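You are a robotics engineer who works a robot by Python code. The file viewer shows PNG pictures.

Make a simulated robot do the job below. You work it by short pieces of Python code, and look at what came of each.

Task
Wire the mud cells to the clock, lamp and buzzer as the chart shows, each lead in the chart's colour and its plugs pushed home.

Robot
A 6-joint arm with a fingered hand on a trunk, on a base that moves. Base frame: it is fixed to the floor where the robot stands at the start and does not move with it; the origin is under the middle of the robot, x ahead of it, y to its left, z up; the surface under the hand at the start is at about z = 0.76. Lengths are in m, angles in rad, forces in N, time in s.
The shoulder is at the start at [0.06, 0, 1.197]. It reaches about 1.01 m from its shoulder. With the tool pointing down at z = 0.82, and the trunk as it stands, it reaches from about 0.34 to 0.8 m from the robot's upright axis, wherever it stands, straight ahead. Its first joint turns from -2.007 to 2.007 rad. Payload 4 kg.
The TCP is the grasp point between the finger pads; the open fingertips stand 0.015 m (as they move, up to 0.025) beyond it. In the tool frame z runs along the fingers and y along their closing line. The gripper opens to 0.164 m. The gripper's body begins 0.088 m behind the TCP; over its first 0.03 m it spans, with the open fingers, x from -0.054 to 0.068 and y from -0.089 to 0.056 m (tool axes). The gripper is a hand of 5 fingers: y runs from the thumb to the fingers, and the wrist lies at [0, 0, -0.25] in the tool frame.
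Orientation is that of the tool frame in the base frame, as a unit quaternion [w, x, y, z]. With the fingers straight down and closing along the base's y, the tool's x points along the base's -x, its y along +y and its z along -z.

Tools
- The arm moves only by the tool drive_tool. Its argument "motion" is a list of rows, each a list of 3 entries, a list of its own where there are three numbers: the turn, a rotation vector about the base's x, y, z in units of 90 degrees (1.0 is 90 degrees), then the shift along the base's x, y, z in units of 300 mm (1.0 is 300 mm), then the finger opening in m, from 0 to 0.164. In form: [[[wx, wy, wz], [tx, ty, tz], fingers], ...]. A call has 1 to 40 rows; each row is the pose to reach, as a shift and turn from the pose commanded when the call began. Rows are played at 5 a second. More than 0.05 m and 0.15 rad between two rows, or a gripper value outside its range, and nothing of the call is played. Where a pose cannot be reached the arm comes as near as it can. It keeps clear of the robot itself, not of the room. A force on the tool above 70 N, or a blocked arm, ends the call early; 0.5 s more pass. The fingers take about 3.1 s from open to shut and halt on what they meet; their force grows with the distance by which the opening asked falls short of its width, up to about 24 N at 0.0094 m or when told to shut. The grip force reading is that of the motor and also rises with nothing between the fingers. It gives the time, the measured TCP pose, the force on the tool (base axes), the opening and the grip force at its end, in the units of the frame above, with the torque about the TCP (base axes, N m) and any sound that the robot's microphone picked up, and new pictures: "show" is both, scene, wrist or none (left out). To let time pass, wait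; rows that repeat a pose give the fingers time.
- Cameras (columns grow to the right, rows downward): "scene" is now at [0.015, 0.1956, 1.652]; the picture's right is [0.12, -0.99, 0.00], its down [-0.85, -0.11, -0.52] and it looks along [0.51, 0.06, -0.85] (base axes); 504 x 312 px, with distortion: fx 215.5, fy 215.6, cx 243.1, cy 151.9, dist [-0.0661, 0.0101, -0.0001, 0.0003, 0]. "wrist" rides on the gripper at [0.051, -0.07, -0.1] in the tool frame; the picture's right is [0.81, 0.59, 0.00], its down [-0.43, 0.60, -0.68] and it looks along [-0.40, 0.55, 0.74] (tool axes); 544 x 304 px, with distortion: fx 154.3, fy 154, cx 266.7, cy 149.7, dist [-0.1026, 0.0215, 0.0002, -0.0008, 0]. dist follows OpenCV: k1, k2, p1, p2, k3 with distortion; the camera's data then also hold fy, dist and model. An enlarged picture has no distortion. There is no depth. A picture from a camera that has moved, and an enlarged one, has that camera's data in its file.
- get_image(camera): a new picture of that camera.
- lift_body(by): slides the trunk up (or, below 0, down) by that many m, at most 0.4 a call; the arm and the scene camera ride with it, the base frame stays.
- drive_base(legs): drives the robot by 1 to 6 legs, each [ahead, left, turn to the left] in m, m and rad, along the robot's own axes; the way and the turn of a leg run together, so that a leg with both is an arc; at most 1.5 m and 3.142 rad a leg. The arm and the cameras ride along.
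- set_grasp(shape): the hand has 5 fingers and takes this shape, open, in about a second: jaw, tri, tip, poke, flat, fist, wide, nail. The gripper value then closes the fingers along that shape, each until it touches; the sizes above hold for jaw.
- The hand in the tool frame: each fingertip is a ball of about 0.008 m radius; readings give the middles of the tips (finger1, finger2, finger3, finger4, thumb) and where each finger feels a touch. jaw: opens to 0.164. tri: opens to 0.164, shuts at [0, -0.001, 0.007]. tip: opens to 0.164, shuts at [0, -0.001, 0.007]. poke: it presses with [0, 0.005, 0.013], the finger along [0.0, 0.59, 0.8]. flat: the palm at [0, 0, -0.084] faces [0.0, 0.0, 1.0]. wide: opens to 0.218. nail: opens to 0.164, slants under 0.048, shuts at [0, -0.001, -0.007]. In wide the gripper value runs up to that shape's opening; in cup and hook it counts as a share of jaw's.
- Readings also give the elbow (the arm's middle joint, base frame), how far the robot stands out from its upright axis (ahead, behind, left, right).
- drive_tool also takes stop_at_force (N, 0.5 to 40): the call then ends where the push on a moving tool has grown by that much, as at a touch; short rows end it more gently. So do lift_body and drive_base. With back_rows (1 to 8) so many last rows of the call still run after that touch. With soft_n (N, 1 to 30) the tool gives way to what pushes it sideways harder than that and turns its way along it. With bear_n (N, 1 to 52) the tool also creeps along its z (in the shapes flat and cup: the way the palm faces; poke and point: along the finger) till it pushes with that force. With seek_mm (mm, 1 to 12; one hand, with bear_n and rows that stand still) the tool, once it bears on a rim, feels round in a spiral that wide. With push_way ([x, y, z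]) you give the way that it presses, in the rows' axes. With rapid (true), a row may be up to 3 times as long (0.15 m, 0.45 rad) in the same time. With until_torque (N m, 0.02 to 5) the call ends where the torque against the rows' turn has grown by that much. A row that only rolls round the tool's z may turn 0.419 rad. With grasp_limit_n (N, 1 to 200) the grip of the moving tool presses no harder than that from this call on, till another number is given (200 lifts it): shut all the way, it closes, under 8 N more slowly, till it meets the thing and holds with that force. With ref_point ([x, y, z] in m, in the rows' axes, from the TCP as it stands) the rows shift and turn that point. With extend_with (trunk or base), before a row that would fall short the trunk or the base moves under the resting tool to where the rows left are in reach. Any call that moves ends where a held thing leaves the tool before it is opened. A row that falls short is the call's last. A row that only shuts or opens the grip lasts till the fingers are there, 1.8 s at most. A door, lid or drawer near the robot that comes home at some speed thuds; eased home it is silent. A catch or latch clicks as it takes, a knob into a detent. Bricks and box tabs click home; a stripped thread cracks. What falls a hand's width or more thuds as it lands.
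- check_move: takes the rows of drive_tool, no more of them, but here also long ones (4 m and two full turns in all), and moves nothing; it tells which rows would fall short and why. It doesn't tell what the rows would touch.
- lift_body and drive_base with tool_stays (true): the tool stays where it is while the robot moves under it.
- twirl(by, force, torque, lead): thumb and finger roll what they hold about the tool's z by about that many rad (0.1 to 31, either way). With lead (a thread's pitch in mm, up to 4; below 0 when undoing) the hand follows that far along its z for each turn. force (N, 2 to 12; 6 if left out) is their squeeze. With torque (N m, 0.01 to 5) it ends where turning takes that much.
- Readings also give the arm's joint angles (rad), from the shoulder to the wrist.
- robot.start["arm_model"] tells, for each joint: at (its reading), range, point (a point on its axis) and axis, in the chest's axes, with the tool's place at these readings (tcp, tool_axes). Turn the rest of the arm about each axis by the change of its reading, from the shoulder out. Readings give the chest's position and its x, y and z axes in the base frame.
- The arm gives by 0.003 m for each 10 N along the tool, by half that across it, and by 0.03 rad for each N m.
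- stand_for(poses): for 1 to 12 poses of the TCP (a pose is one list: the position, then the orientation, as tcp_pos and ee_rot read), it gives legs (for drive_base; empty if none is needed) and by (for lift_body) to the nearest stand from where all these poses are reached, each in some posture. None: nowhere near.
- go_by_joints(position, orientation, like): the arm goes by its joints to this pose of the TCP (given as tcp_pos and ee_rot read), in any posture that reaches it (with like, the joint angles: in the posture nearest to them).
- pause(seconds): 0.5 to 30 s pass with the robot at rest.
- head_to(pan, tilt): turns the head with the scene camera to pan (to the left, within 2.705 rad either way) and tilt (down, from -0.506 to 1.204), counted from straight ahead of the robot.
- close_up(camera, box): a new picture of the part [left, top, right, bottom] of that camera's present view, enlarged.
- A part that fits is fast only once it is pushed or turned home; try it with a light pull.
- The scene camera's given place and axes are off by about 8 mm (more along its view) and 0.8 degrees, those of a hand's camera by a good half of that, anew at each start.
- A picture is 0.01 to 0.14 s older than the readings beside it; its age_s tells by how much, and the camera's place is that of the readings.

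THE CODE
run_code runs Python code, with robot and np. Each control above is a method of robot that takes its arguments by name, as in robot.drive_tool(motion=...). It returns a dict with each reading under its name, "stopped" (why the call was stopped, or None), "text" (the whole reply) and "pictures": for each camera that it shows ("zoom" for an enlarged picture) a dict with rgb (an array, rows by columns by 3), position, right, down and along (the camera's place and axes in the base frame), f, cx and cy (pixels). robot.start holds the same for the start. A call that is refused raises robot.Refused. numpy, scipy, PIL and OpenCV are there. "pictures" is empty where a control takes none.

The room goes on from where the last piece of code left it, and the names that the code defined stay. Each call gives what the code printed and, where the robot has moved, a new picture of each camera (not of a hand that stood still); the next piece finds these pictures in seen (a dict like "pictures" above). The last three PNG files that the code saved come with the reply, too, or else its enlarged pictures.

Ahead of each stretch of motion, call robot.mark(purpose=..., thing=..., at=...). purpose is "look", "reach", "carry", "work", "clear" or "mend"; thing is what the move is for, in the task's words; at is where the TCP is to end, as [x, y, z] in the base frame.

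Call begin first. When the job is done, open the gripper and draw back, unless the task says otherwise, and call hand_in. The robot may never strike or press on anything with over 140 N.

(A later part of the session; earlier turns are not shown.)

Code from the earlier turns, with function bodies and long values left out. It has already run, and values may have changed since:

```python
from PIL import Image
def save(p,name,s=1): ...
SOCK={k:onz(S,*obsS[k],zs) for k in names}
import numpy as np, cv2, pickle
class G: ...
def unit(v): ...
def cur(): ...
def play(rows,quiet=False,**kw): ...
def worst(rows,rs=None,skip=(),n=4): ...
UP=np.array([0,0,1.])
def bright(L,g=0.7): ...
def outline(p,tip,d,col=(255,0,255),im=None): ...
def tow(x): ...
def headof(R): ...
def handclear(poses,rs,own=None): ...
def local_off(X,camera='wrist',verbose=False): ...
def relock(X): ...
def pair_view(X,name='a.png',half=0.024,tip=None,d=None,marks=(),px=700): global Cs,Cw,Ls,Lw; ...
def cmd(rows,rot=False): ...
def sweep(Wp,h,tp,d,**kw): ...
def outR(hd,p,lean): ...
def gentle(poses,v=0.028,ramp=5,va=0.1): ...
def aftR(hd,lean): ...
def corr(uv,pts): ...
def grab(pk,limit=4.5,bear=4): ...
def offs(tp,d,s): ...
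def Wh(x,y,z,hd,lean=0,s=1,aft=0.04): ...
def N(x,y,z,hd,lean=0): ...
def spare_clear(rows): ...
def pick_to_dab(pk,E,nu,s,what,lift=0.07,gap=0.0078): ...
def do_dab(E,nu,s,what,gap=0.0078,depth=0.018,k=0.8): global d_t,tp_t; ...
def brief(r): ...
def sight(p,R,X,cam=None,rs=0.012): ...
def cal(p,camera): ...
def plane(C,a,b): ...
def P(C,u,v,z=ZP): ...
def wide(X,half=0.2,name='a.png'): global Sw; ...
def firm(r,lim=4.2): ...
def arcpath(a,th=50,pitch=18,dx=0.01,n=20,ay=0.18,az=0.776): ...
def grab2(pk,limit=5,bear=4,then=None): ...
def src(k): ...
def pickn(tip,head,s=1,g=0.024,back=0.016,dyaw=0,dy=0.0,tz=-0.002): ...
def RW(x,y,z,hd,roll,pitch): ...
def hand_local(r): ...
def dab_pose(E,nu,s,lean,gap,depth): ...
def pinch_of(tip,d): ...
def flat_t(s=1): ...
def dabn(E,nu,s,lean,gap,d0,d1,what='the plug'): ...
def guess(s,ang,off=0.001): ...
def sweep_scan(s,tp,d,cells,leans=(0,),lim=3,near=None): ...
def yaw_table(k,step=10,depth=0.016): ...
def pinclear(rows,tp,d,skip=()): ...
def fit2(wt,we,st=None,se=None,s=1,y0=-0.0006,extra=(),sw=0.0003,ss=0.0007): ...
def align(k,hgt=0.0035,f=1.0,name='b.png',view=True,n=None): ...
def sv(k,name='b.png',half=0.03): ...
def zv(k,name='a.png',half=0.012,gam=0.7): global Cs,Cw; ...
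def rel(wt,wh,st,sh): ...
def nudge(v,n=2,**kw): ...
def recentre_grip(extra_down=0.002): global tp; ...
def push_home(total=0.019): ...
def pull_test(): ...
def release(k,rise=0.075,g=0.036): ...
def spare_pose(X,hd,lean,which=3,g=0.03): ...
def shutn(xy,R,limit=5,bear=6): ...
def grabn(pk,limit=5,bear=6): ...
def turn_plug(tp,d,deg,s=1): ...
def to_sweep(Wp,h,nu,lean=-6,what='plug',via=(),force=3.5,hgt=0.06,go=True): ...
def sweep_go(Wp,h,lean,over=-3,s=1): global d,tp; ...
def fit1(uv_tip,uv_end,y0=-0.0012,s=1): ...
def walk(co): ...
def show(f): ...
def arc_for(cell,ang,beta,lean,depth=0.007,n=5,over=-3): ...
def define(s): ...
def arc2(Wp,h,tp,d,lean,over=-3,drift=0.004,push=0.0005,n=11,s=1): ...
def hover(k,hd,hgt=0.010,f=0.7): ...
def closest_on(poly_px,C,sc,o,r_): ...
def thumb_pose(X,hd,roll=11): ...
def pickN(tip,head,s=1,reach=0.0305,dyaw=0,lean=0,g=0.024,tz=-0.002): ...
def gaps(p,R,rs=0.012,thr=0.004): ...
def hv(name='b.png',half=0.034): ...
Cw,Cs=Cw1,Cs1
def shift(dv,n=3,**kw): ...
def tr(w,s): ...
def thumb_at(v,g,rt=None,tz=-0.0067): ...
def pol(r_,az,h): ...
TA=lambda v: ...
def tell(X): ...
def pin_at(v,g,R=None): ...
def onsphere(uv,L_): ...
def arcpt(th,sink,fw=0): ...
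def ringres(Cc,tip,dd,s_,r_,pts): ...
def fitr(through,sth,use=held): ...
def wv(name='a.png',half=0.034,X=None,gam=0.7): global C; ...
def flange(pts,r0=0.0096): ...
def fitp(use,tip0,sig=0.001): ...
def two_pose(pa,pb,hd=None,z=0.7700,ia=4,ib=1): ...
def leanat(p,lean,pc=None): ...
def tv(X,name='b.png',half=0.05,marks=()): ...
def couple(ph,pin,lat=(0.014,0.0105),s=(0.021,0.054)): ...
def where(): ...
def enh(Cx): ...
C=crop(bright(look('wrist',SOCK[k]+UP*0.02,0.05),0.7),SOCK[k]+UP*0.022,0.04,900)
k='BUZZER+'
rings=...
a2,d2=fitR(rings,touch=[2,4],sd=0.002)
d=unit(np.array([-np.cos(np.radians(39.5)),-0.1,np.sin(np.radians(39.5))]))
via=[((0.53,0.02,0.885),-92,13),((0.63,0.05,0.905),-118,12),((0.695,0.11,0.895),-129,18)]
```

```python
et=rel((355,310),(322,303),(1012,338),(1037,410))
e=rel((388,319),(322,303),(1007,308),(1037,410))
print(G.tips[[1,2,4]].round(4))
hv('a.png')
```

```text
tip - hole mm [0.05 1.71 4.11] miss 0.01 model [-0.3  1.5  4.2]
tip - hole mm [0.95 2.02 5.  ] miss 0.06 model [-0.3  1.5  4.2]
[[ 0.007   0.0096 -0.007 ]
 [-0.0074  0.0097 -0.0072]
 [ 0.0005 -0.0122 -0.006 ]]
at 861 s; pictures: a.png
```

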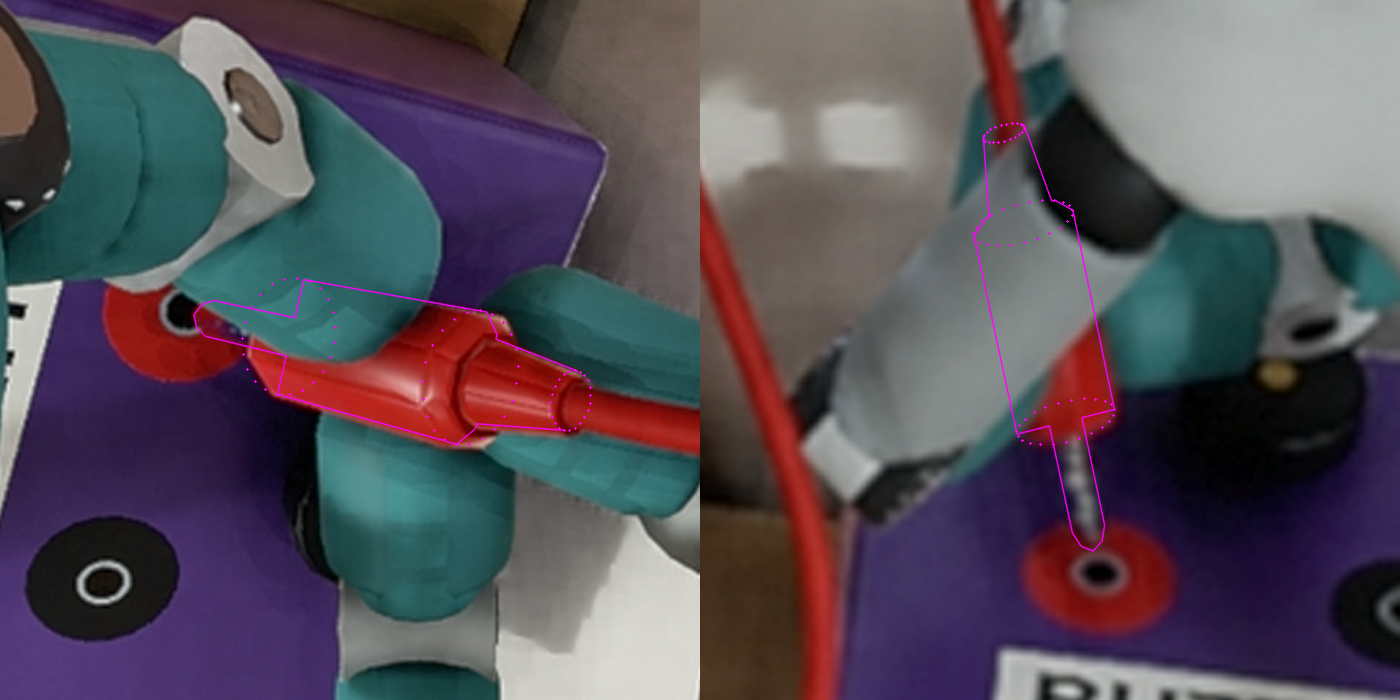

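```python
e=np.array([0.65,2.1,5.15])*1e-3
ent,arc=pivot_rows(e,push=0.0)
robot.mark(purpose='carry',thing='red plug into BUZZER+',at=[float(v) for v in ent[-1][0]])
r=play(ent[:2]+[ent[1]],stop_at_force=3)
zv(k,'a.png')
```

```text
862.1  tcp [0.7038, 0.1207, 0.8449] F [0.2, 0.0, 0.3] gap 0.0074 3.4 touch [None, [0.0025, 0.0061, -0.0095], [-0.0042, 0.0046, -0.0056], None, [-0.0008, -0.0079, -0.0082]]  j [-0.08, 0.63, 1.63, 0.49, 0.69, 0.31]
    off target mm [-0.2  1.2 -1.6] deg [ 0.27 -0.12 -0.25]
at 862 s; pictures: scene, wrist, a.png
```

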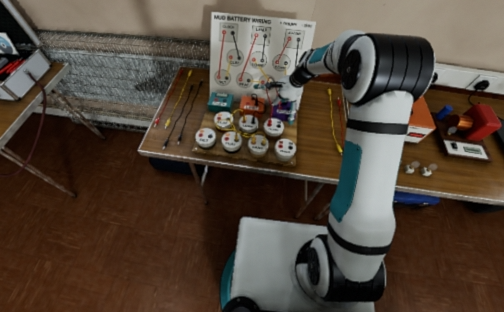

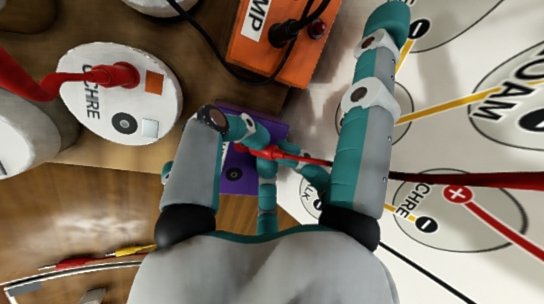

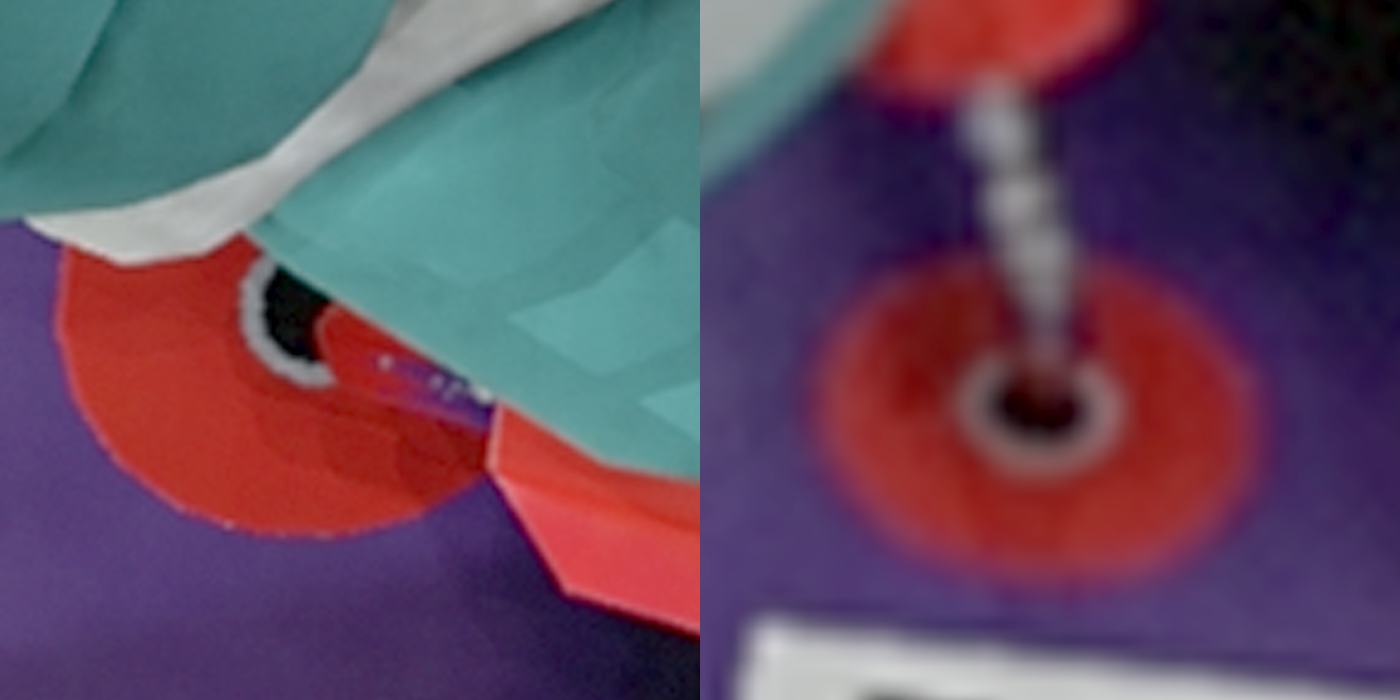

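```python
e=rel((347,342),(318,310),(1047,365),(1040,410))
define('''
def arc_const(th1=85,z1=-0.0042,step=4.5,g=0.0,base=None):
    """from the entry pose: the pinch swings over the pin's end, the hand keeps its lean"""
    a=base or cur();w=G.R.apply(d);u=unit(w*[1,1,0]);pc=pinch_of(tp,d);th0=np.degrees(np.arcsin(-w[2]));rho=np.linalg.norm(tp-pc)-0.0013
    ax_=lambda t: np.cos(np.radians(t))*u-np.sin(np.radians(t))*UP
    z0=np.interp(th0,[40,50,60,70],[0.0,-0.0006,-0.0015,-0.0022]);rows=[]
    for t in np.linspace(th0,th1,int(np.ceil((th1-th0)/step))+1)[1:]:
        f=(t-th0)/(th1-th0);rows.append((a[0]+UP*(z1-z0)*f**0.8+u*0.0004*f-rho*(ax_(t)-ax_(th0)),a[1],g))
    return rows
''')
ent,_=pivot_rows(e,push=0.0)
r=play(ent[-3:]+[ent[-1]],stop_at_force=3);print(r.get('mean force'))
zv(k,'a.png')
```

```text
tip - hole mm [ 0.64 -0.02  2.14] miss 0.08 model [-0.7 -0.6  1.6]
863.1  tcp [0.703, 0.1197, 0.8405] F [0.3, 0.9, -0.8] gap 0.0074 3.7 touch [None, [0.003, 0.0067, -0.0093], [-0.0051, 0.0046, -0.0048], None, [-0.0007, -0.0071, -0.0066]]  j [-0.08, 0.64, 1.64, 0.5, 0.68, 0.3]
    off target mm [ 0.3  0.7 -2.2] deg [ 0.27 -0.12 -0.25]
[0.17, 0.35, 0.0]
at 863 s; pictures: scene, wrist, a.png
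```

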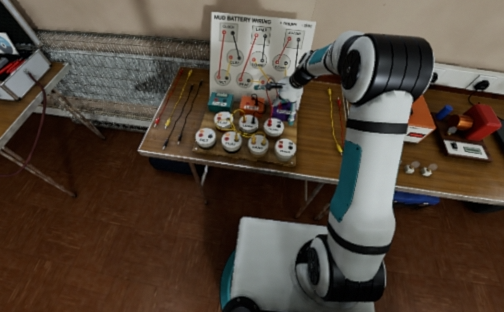

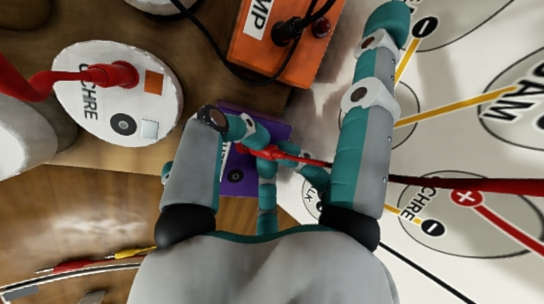

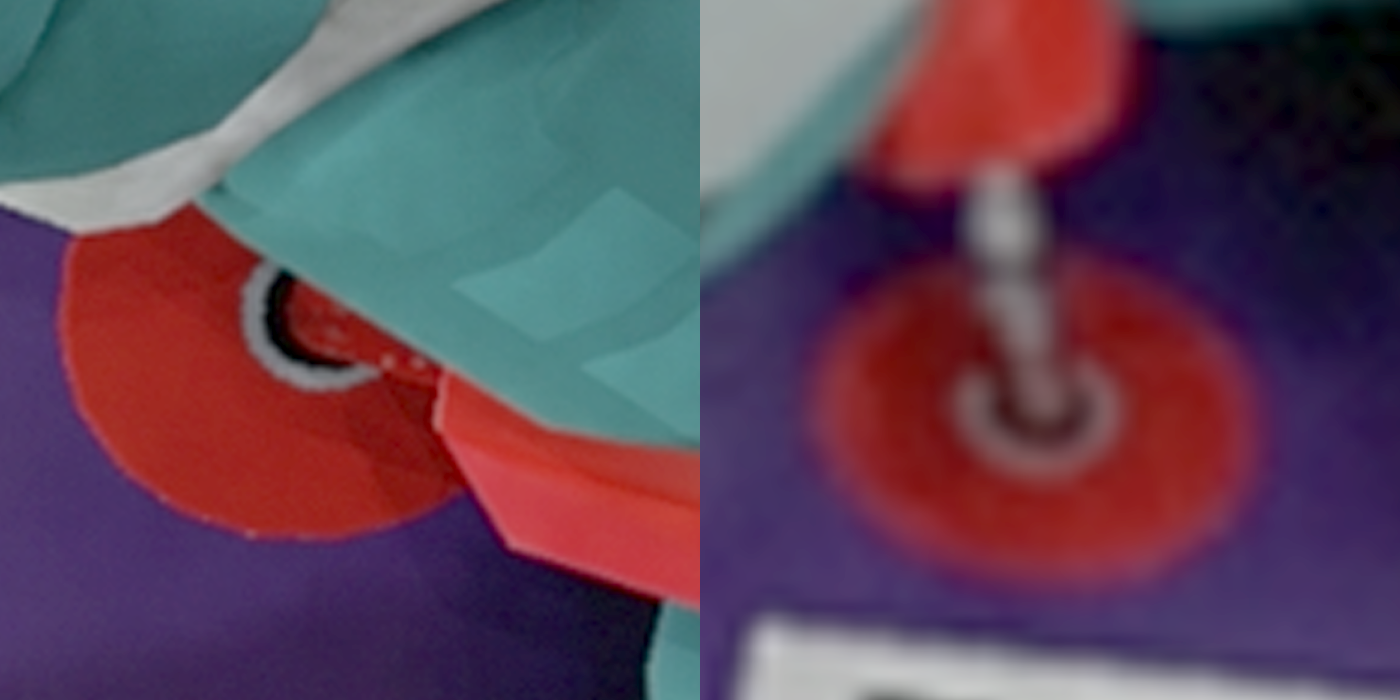

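```python
gq=0.0068
rows=arc_const(85,z1=-0.0048,g=gq);G.spare='out';print(worst(rows,rs=0.012));G.spare='now'
a=cur();robot.mark(purpose='work',thing='stand the red plug up in BUZZER+',at=[float(v) for v in rows[-1][0]])
r=play([(a[0]-UP*0.0004,a[1],gq)]+rows+[rows[-1]]*2,stop_at_force=5,grasp_limit_n=4.5);print(r.get('mean force'),G.tips[[1,2,4]].round(4))
pair_view(SOCK[k]+UP*0.02,'b.png',half=0.035);pv()
```

```text
[(10.2, 'BUZZERtop', 'fin2', 0), (17.8, 'BUZZER', 'tip2', 0), (25.0, 'plug LAMP-', 'spare0', 5), (28.3, 'board', 'spare3', 0)]
865.2  tcp [0.6916, 0.1093, 0.8417] F [0.3, 0.4, 0.9] gap 0.0077 0.0 touch [None, None, [-0.0058, 0.0053, -0.0024], None, [-0.003, -0.0069, -0.0045]]  j [-0.06, 0.61, 1.67, 0.51, 0.68, 0.27]
    off target mm [-1.4 -0.1 -1.8] deg [ 0.19 -0.06  0.01]
[1.18, 0.36, 0.55] [[ 0.007   0.0103 -0.0075]
 [-0.0066  0.0108 -0.0051]
 [ 0.0005 -0.0122 -0.006 ]]
at 865 s; pictures: scene, wrist, b.png, a.png
```

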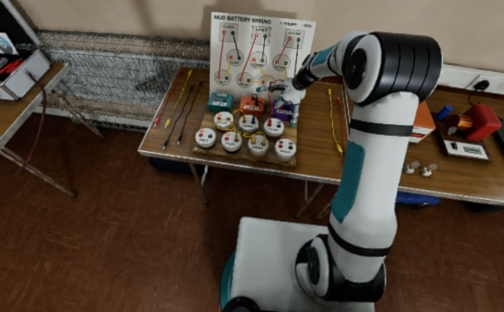

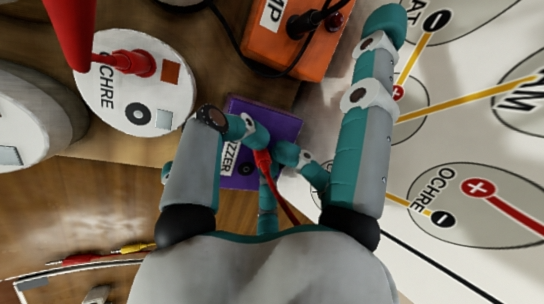

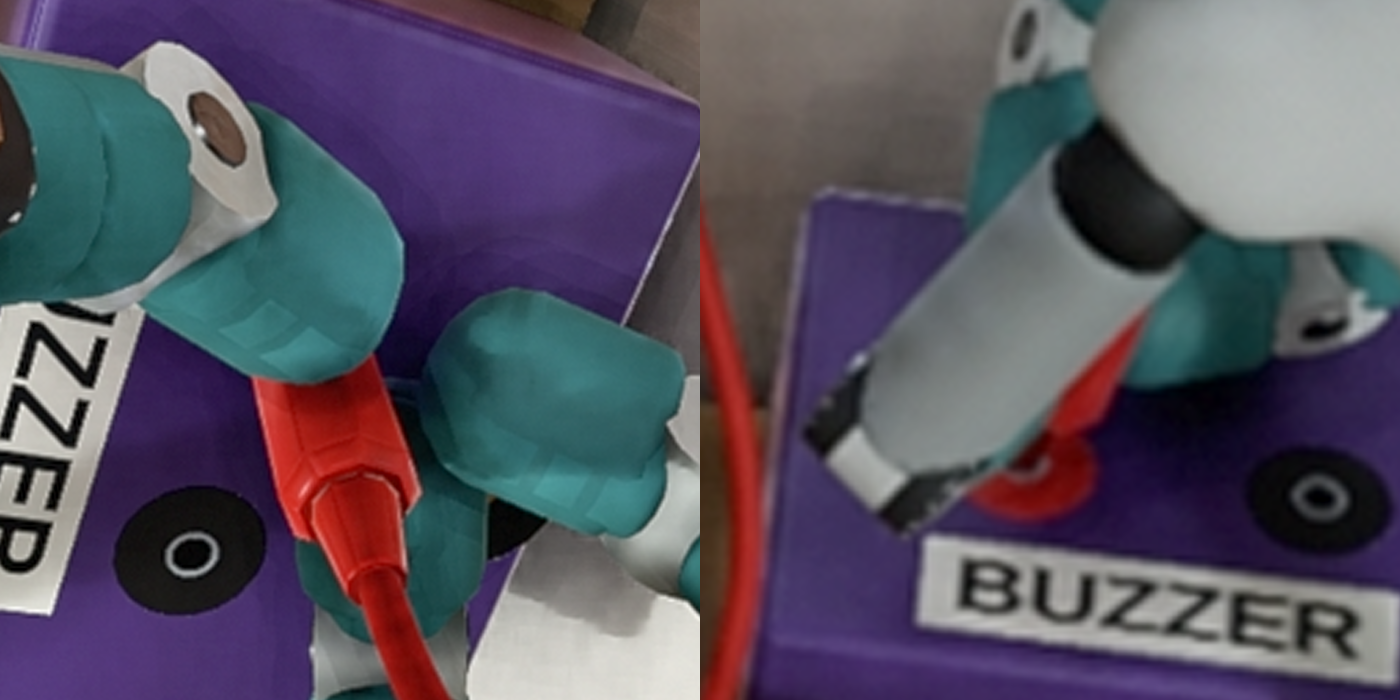

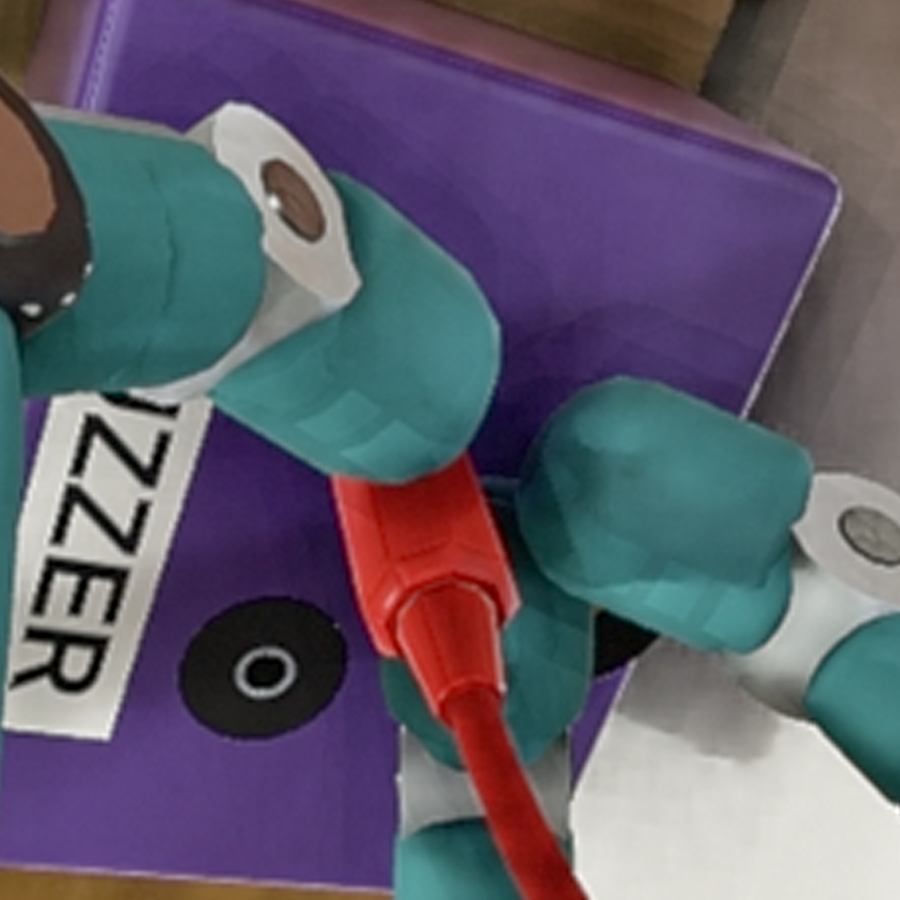

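```python
Hm=P(C,265,672,0.821);print((Hm-SOCK['BUZZER-'])*1000)
Hh=SOCK[k]+Hm-SOCK['BUZZER-']
rings={'sh':[(366,620),(518,598),(440,560)],'bb':[(397,628),(502,615),(445,581)],'be':[(440,712),(504,696),(468,685)]}
pa_,ax=fitH(rings,depth=0.004);q,s_=where()
Cs0=Cs
im=outline(Cs,pa_+G.os-(Hh-SOCK[k]),-ax);save(im,'a.png')
```

```text
[-1.0263 -0.3983 -0.0477]
depth 3.1 lean 8.5 toward -121.0 axis [-0.075 -0.127  0.989] rms 1.03
axis at the tips (tool) [-5.8 -2.  -7.8] reach 29.1
at 865 s; pictures: b.png, a.png
```

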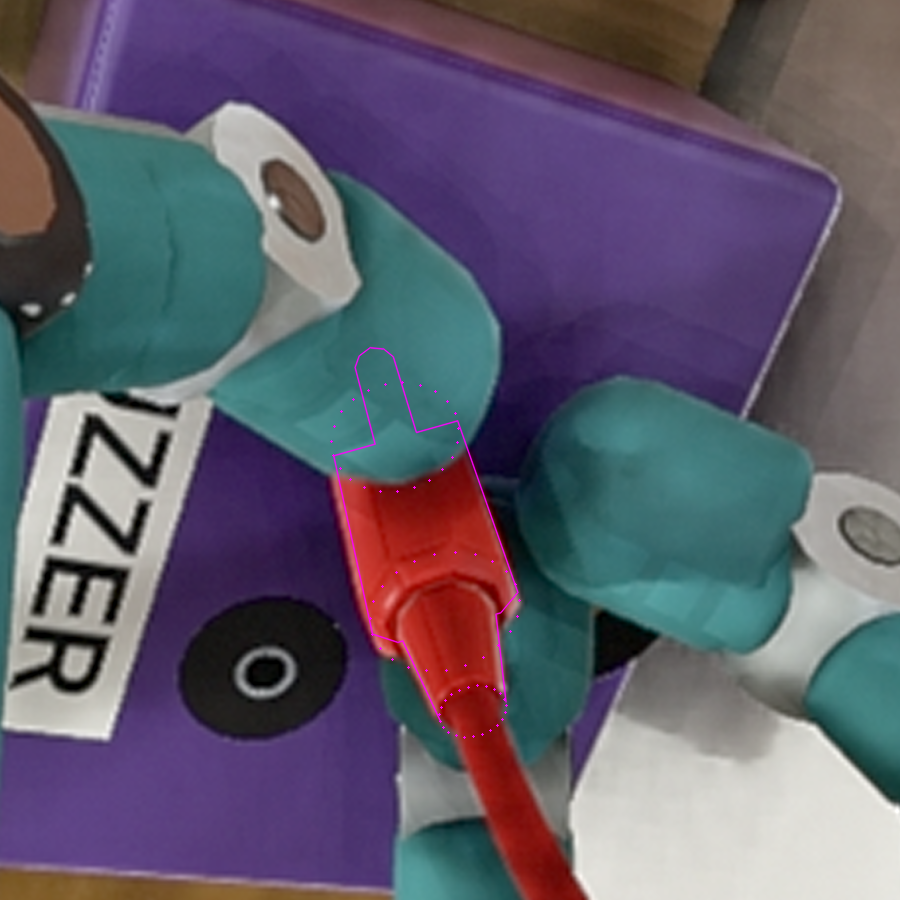

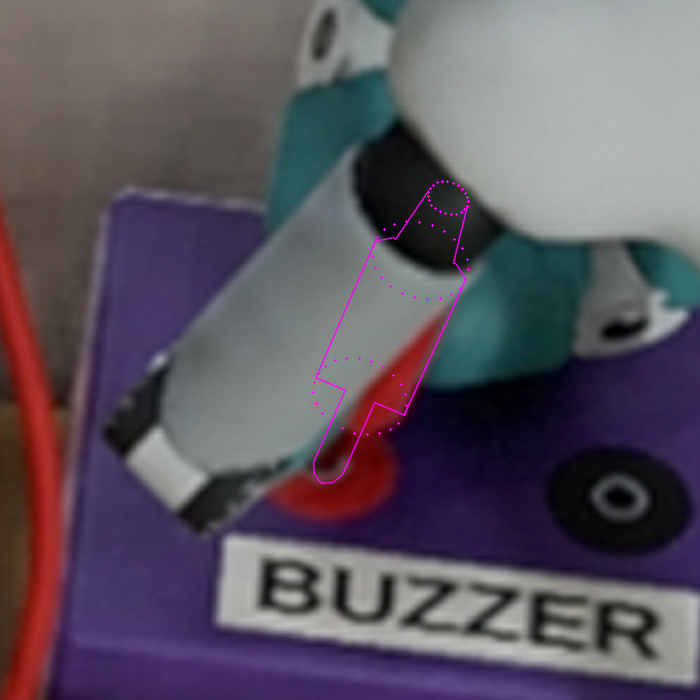

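```python
end_scan(range(40,66,4),(0,-3,3))
a=cur();r=play([(a[0]-UP*0.0015,a[1],gq)]*2,stop_at_force=4)
r=upright(50,32,g=0.028)
```

```text
40/+0: -2(LAMP,spare0) | 40/-3: 2(LAMP,spare0) | 40/+3: -5(LAMP,spare0) | 44/+0: -4(LAMP,spare0) | 44/-3: 0(LAMP,spare0) | 44/+3: -9(LAMP,spare0) | 48/+0: -4(LAMP,spare0) | 48/-3: 0(LAMP,spare0) | 48/+3: -9(LAMP,spare0) | 52/+0: -4(LAMP,spare0) | 52/-3: 0(LAMP,spare0) | 52/+3: -9(LAMP,spare0) | 56/+0: -4(LAMP,spare0) | 56/-3: 0(LAMP,spare0) | 56/+3: -9(LAMP,spare0) | 60/+0: -4(LAMP,spare0) | 60/-3: 0(LAMP,spare0) | 60/+3: -9(LAMP,spare0) | 64/+0: -4(LAMP,spare0) | 64/-3: -2(plug LAMP-,spare0) | 64/+3: -9(LAMP,spare0)
865.9  tcp [0.6915, 0.1095, 0.8413] F [1.9, -0.3, 3.3] gap 0.0073 0.0 touch [None, None, [-0.0062, 0.0043, -0.0019], None, [-0.0041, -0.0067, -0.0036]]  j [-0.06, 0.61, 1.68, 0.51, 0.68, 0.27]
    off target mm [-1.5  0.1 -0.7] deg [ 0.19 -0.06  0.01]
   from [ 1.9  0.6 26.2] [(11.5, 'BUZZERtop', 'tip2', 0), (14.0, 'LAMPtop', 'spare0', 3)]
867.9  tcp [0.6858, 0.1024, 0.8444] F [0.5, -0.3, 0.1] gap 0.0285 0.0 touch None  j [-0.17, 0.71, 1.44, 0.0, 0.98, 0.87]
    off target mm [-1.3  0.1 -2.5] deg [ 0.21  0.1  -0.35]
at 868 s; pictures: scene, wrist, a.png
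```

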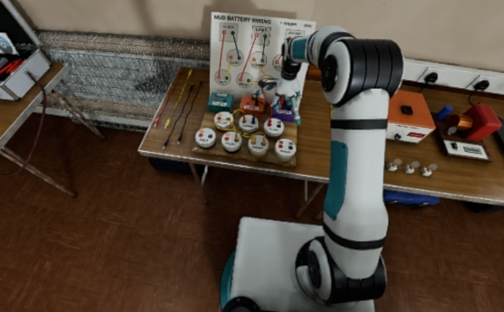

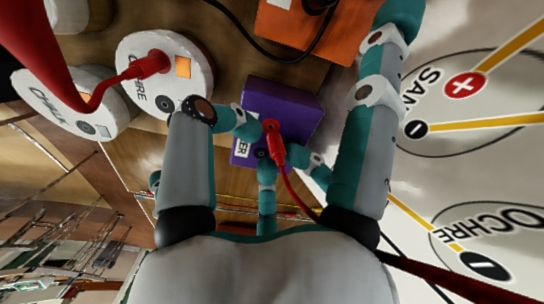

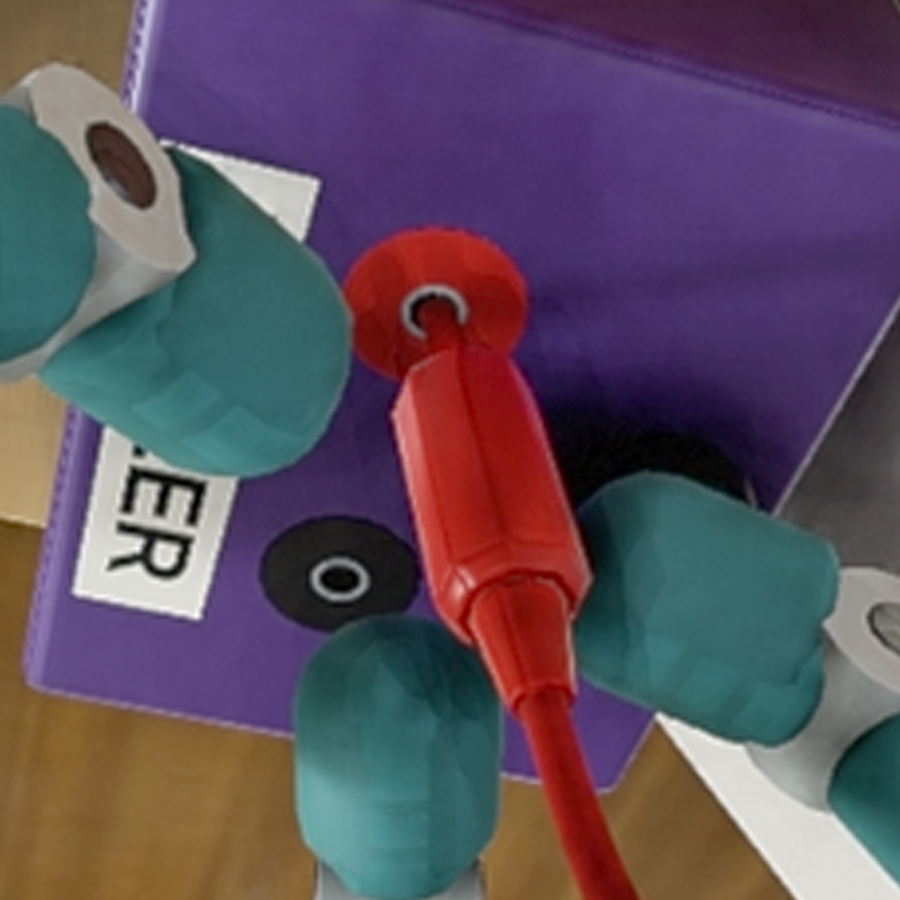

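```python
pa_,ax=fitH({'sh':[(440,615),(591,575),(505,535)],'bb':[(467,622),(573,604),(515,574)],'be':[(511,708),(577,696),(540,685)],'bot':[(391,412),(455,347),(505,358)]},rim=[(346,285),(385,238),(440,227),(500,252),(528,300),(515,350),(375,368)],depth=0.005);q,s_=where()
```

```text
hole [-1.   0.6 -0. ] [-0.1  0.2  0.1 -0.2 -0.   0.2 -0. ]
depth 2.8 lean 8.2 toward 9.0 axis [0.141 0.022 0.99 ] rms 0.44
axis at the tips (tool) [ 8.7  0.4 -7.8] reach 34.3
at 868 s; pictures: b.png
```

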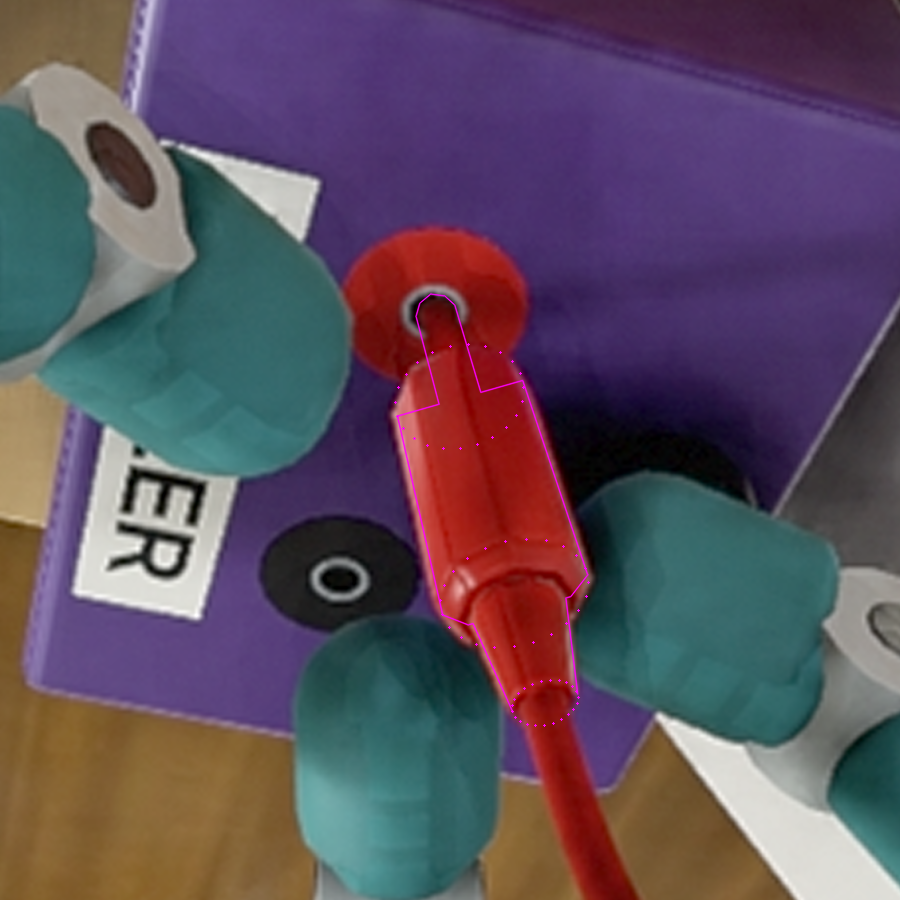

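```python
robot.mark(purpose='work',thing='push the plug home in BUZZER+',at=[0.688,0.107,0.829])
a=cur();G.cpos=a[0]+UP*0.001
good=shut_on(q);print(good,G.tips[[1,2,4]].round(4))
pv()
```

```text
870.3  tcp [0.6924, 0.1086, 0.8452] F [-0.8, 0.4, -0.4] gap 0.0094 7.6 touch [None, [0.0039, 0.0051, -0.0087], [-0.0023, 0.0061, -0.008], None, [-0.0012, -0.0068, -0.0052]]  j [-0.18, 0.73, 1.41, 0.01, 1.0, 0.87]
    off target mm [-1.4  0.7 -2.7] deg [ 0.36  0.04 -0.2 ]
   to the axis [-4.4 -0.8  0. ]
871.5  tcp [0.6891, 0.1073, 0.8422] F [0.9, 0.0, 1.2] gap 0.0093 8.1 touch [None, [0.0035, 0.0053, -0.0086], [-0.0031, 0.0052, -0.0087], None, [0.0004, -0.0066, -0.0079]]  j [-0.18, 0.72, 1.43, 0.01, 0.99, 0.88]
    off target mm [-0.3  0.2 -2.7] deg [ 0.36  0.04 -0.2 ]
True [[ 0.008   0.0098 -0.0079]
 [-0.0068  0.0099 -0.0081]
 [-0.0006 -0.0103 -0.0079]]
at 872 s; pictures: scene, wrist, a.png
```

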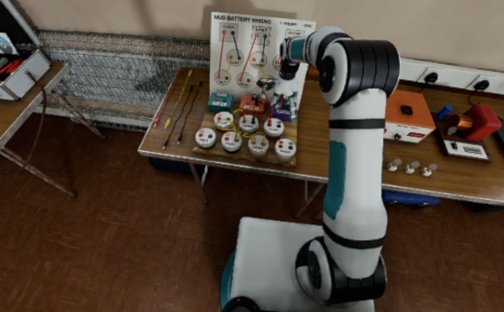

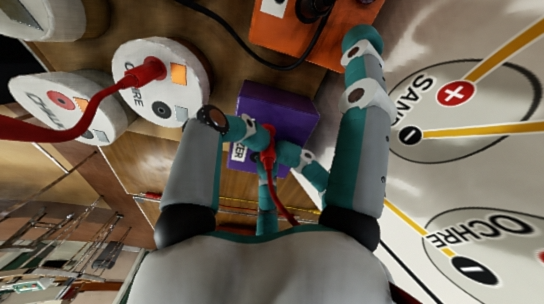

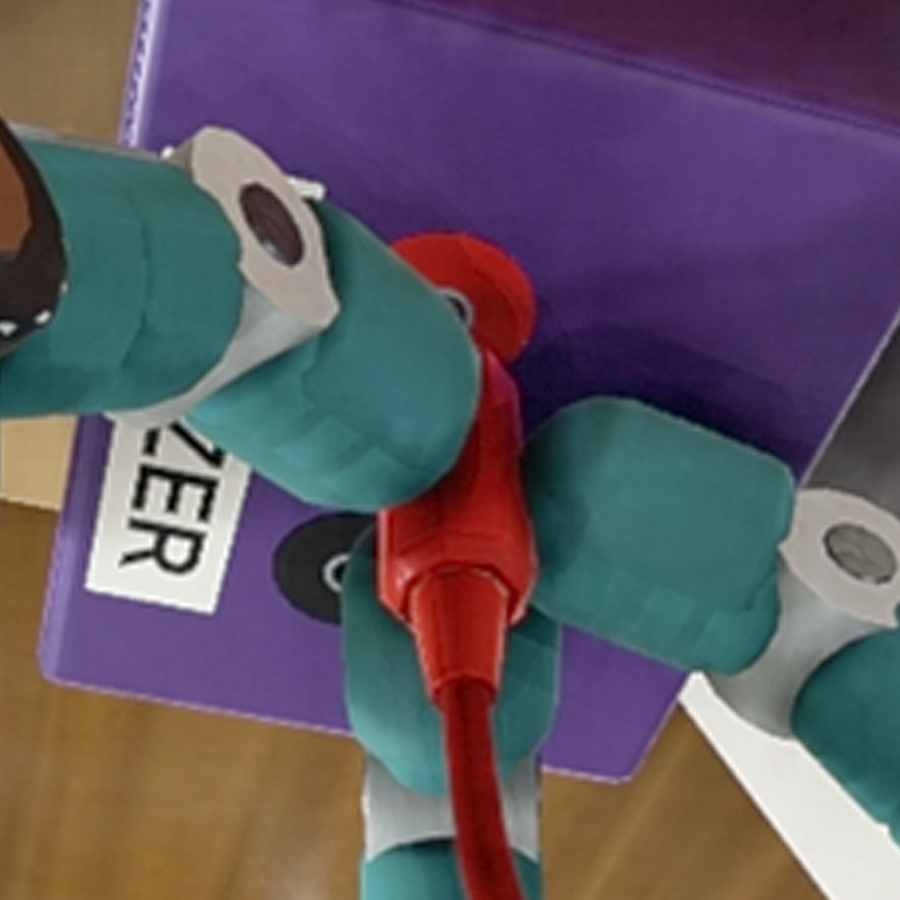

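```python
r=press(0.0155,-4,grip=20,stop=16);pv()
```

```text
873.7  tcp [0.689, 0.109, 0.8293] F [-2.2, -2.3, 7.4] gap 0.0095 20.5 touch [None, [0.0022, 0.0054, -0.0071], [-0.0034, 0.0055, -0.0034], None, [-0.0005, -0.0046, -0.0047]] HEARD snap j [-0.16, 0.71, 1.49, 0.06, 0.89, 0.83]
    off target mm [-0.7  1.5 -0.1] deg [-0.15 -0.11 -0.21]
   tips over the socket [ 9.4 16.5 17.2 -3.1 16.1] None
at 874 s; pictures: scene, wrist, a.png
```

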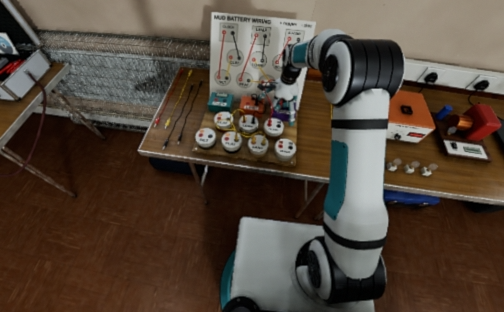

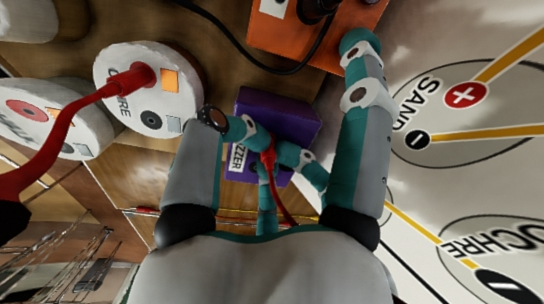

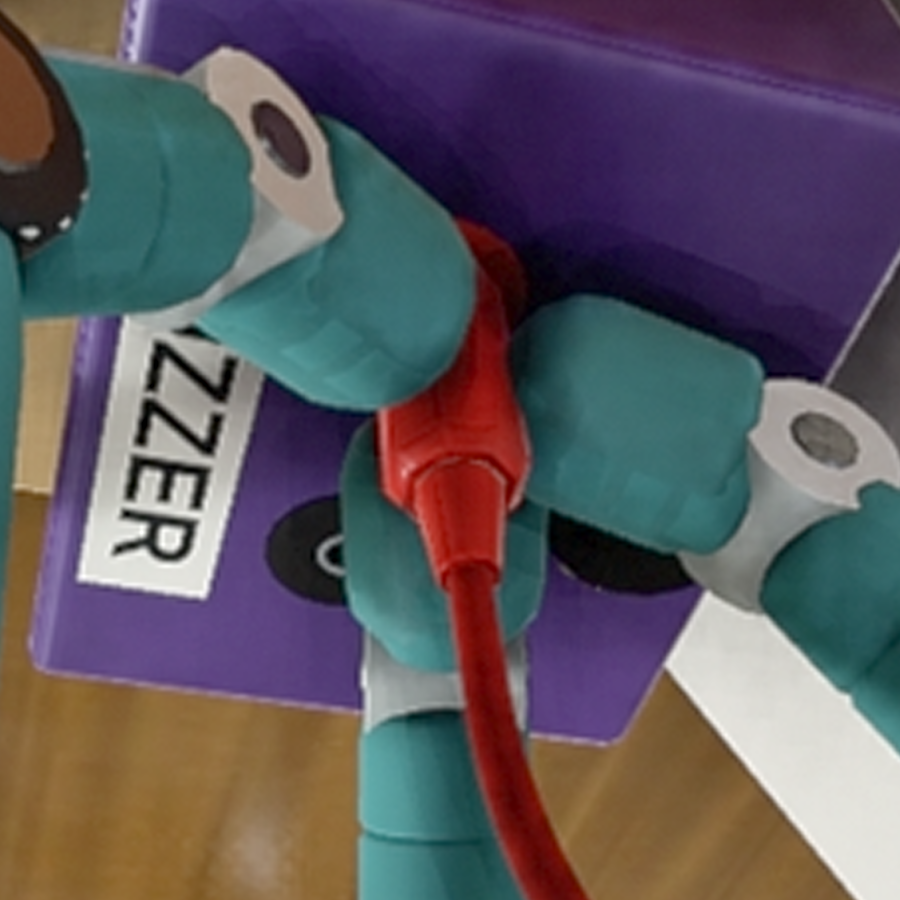

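```python
f=pull3(want=1.3)
r=reseat(0.008)
wide((0.66,0.14,0.90),0.13)
save(np.array(Image.fromarray(bright(robot.get_image(camera='wrist')['pictures']['wrist'],0.7)['rgb']).resize((1360,760),Image.LANCZOS)) if False else np.array(Image.fromarray(robot.get_image(camera='wrist')['pictures']['wrist']['rgb']).resize((1360,760),Image.LANCZOS)),'b.png')
```

```text
pull (up, Fz, rose) [(3.0, 1.8, -0.6), (4.7, -0.1, -0.4), (5.7, 0.1, 0.1), (6.7, -1.2, 1.1), (7.7, -1.2, 2.8)] None
   reseat [-4.16, 0.14, 7.04] None
at 879 s; pictures: scene, wrist, a.png, b.png
```

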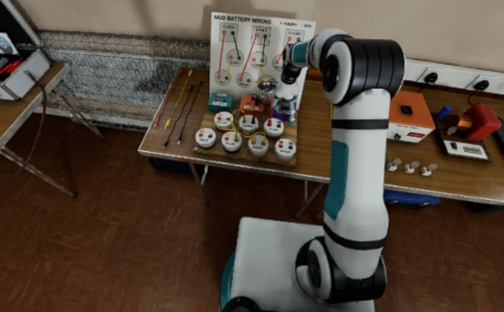

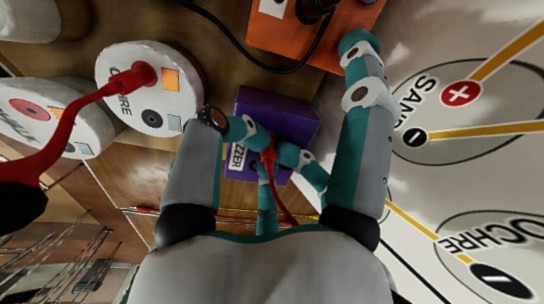

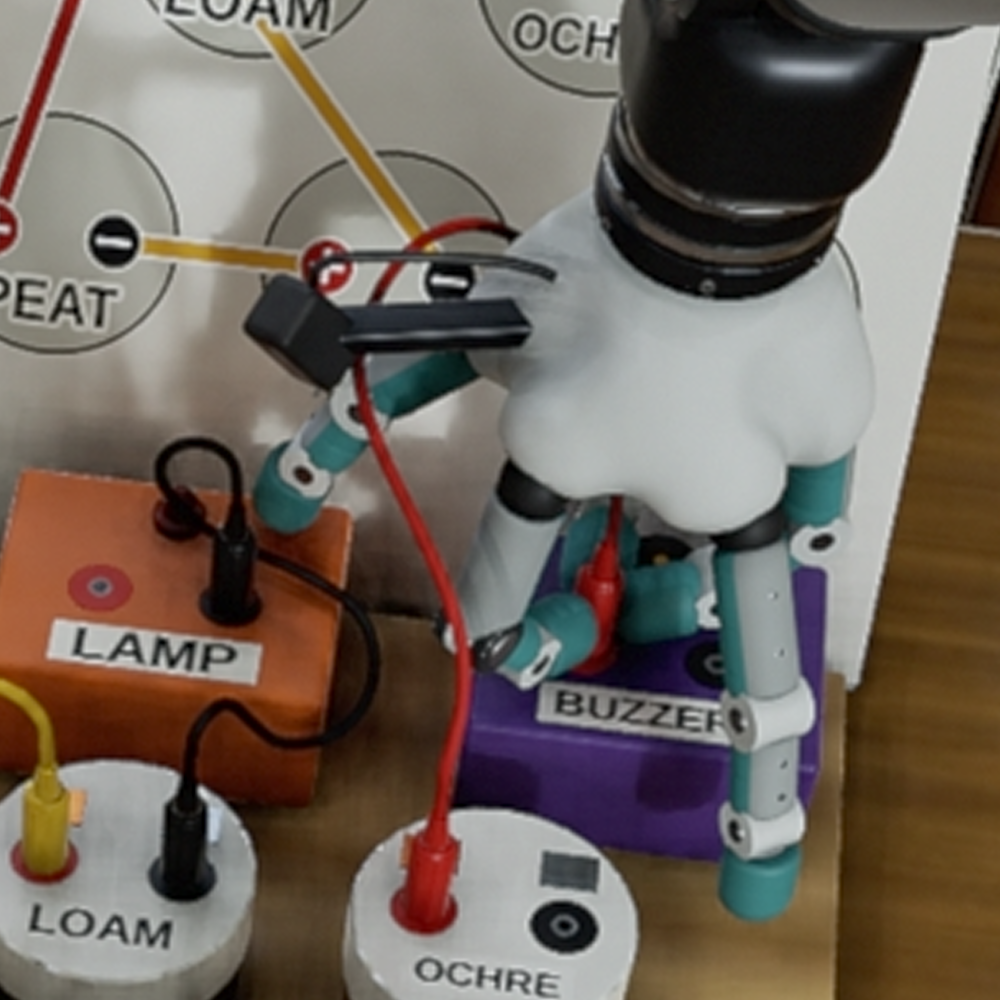

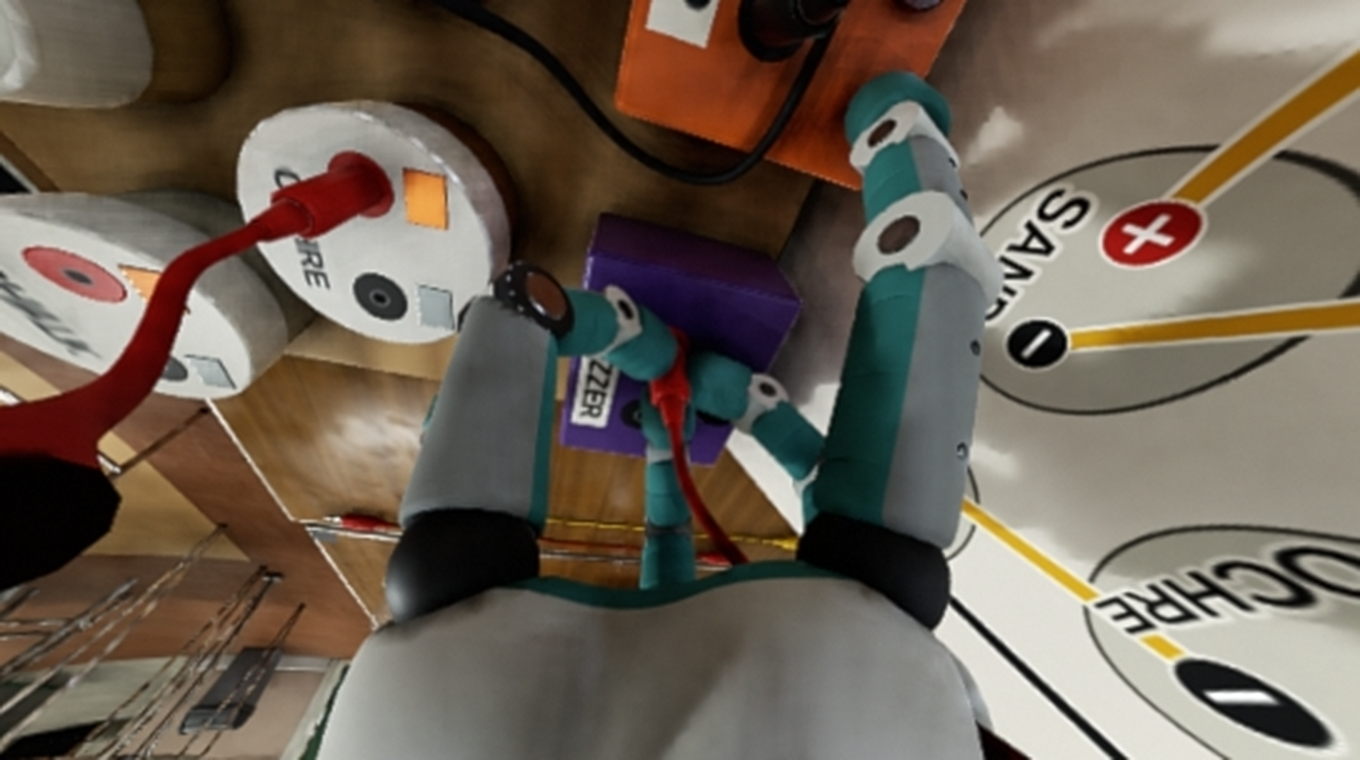

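```python
G.done.append('BUZZER+') if 'BUZZER+' not in G.done else None
for kk in ('OCHRE-','CHALK+'):
    for s in (1,-1): hole_scan2(kk,s,ang=42,lean=20)
wide((0.55,-0.15,0.77),0.12)
```

```text
OCHRE- s 1 | -96: 2(pOCHRE+) end 2(LOAM,+0) see -7 | -90: 5(pOCHRE+) end 0(LOAM,+3) see -5 | 36: 7(LAMP) end 0(CHALK,+3) see -5 | 42: 10(LOAM) end 0(CHALK,+3) see -8 | 90: 4(LOAM) end 3(LOAM,-3) see -1 | 96: 7(SAND) end 8(OCHRE,+0) see 4
OCHRE- s -1 | -96: 5(pOCHRE+) end 0(LOAM,+3) see -8 | -90: 3(pOCHRE+) end 3(LOAM,+3) see -4 | 60: 2(pOCHRE+) end 2(pOCHRE+,-3) see -4 | 72: 3(LAMP) end 4(LAMP,+0) see -5 | 78: 10(LAMP) end 8(OCHRE,+0) see -7 | 84: 6(LOAM) end 2(LOAM,+0) see -8 | 132: 8(LOAM) end 0(BUZZER,+3) see 3 | 138: 3(SAND) end -2(SAND,+3) see 8
CHALK+ s 1 | -180: 15(CHALK) end 8(CHALK,+0) see -2 | -174: 15(CHALK) end 1(OCHRE,+0) see -4 | -168: 13(pSAND-) end 0(OCHRE,+3) see -3 | -162: 9(pSAND-) end 0(OCHRE,+3) see -1 | -126: 5(pOCHRE+) end 0(OCHRE,+3) see 0 | -120: 10(pSAND-) end 2(OCHRE,+3) see -1 | -114: 12(CHALK) end 6(OCHRE,+0) see -3 | -108: 12(CHALK) end 4(SAND,+0) see -5 | -102: 12(CHALK) end 1(SAND,+3) see -5 | -96: 13(CHALK) end 0(SAND,+3) see -6 | -90: 11(pSAND+) end 0(SAND,+3) see -8 | -60: 11(pSAND+) end 0(SAND,+3) see -5 | -54: 14(SAND) end 0(SAND,+3) see -4 | -48: 15(SAND) end 1(SAND,+3) see -3 | -42: 12(OCHRE) end 4(SAND,+0) see -5 | -36: 4(OCHRE) end 8(CHALK,+0) see -5 | 30: 2(SAND) end 5(OCHRE,+0) see -8 | 102: 2(SAND) end 2(SAND,+0) see 7 | 108: 10(SAND) end 8(CHALK,+0) see 8 | 114: 15(CHALK) end 8(CHALK,+0) see 6 | 120: 12(pSAND-) end 8(CHALK,+0) see -1 | 126: 7(pSAND-) end 4(pSAND-,+0) see -10 | 132: 2(pSAND-) end 1(pSAND-,-3) see -5 | 162: 3(pSAND-) end 6(pSAND-,+0) see -3 | 168: 8(pSAND-) end 8(CHALK,+0) see -5 | 174: 12(pSAND-) end 8(CHALK,+0) see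 -5
CHALK+ s -1 | -156: 10(pSAND-) end 1(OCHRE,+3) see 1 | -150: 14(pSAND-) end 5(OCHRE,+0) see 3 | -144: 15(CHALK) end 6(SAND,+0) see 3 | -138: 15(CHALK) end 2(SAND,+3) see 5 | -132: 14(SAND) end 0(SAND,+3) see 8 | -126: 14(pSAND+) end 0(SAND,+3) see 8 | -120: 3(pSAND+) end 0(SAND,+3) see 4 | -96: 8(pSAND+) end 0(SAND,+3) see -5 | -90: 13(CHALK) end 0(SAND,+3) see -1 | -84: 12(CHALK) end 0(SAND,+3) see -4 | -78: 12(CHALK) end 2(SAND,+0) see -7 | -72: 12(CHALK) end 8(CHALK,+0) see -4 | -66: 12(pSAND-) end 8(CHALK,+0) see -6 | -60: 8(pSAND-) end 8(CHALK,+0) see -6 | -54: 5(pSAND-) end 4(pSAND-,+0) see -7 | -48: 4(pSAND-) end 1(pSAND-,+3) see -8 | -24: 8(pSAND-) end 1(pSAND-,+0) see -3 | -18: 11(pSAND-) end 6(pSAND-,+0) see 2 | -12: 15(CHALK) end 8(CHALK,+0) see 3 | -6: 15(CHALK) end 8(CHALK,+0) see 1 | 0: 13(OCHRE) end 8(CHALK,+0) see -1 | 6: 3(OCHRE) end 1(OCHRE,+0) see -3 | 72: 5(SAND) end 4(SAND,+0) see -7 | 150: 8(SAND) end 3(OCHRE,+0) see -2 | 156: 14(pSAND-) end 0(OCHRE,+3) see -5 | 162: 10(pSAND-) end 0(OCHRE,+3) see -5
at 879 s; pictures: a.png
```

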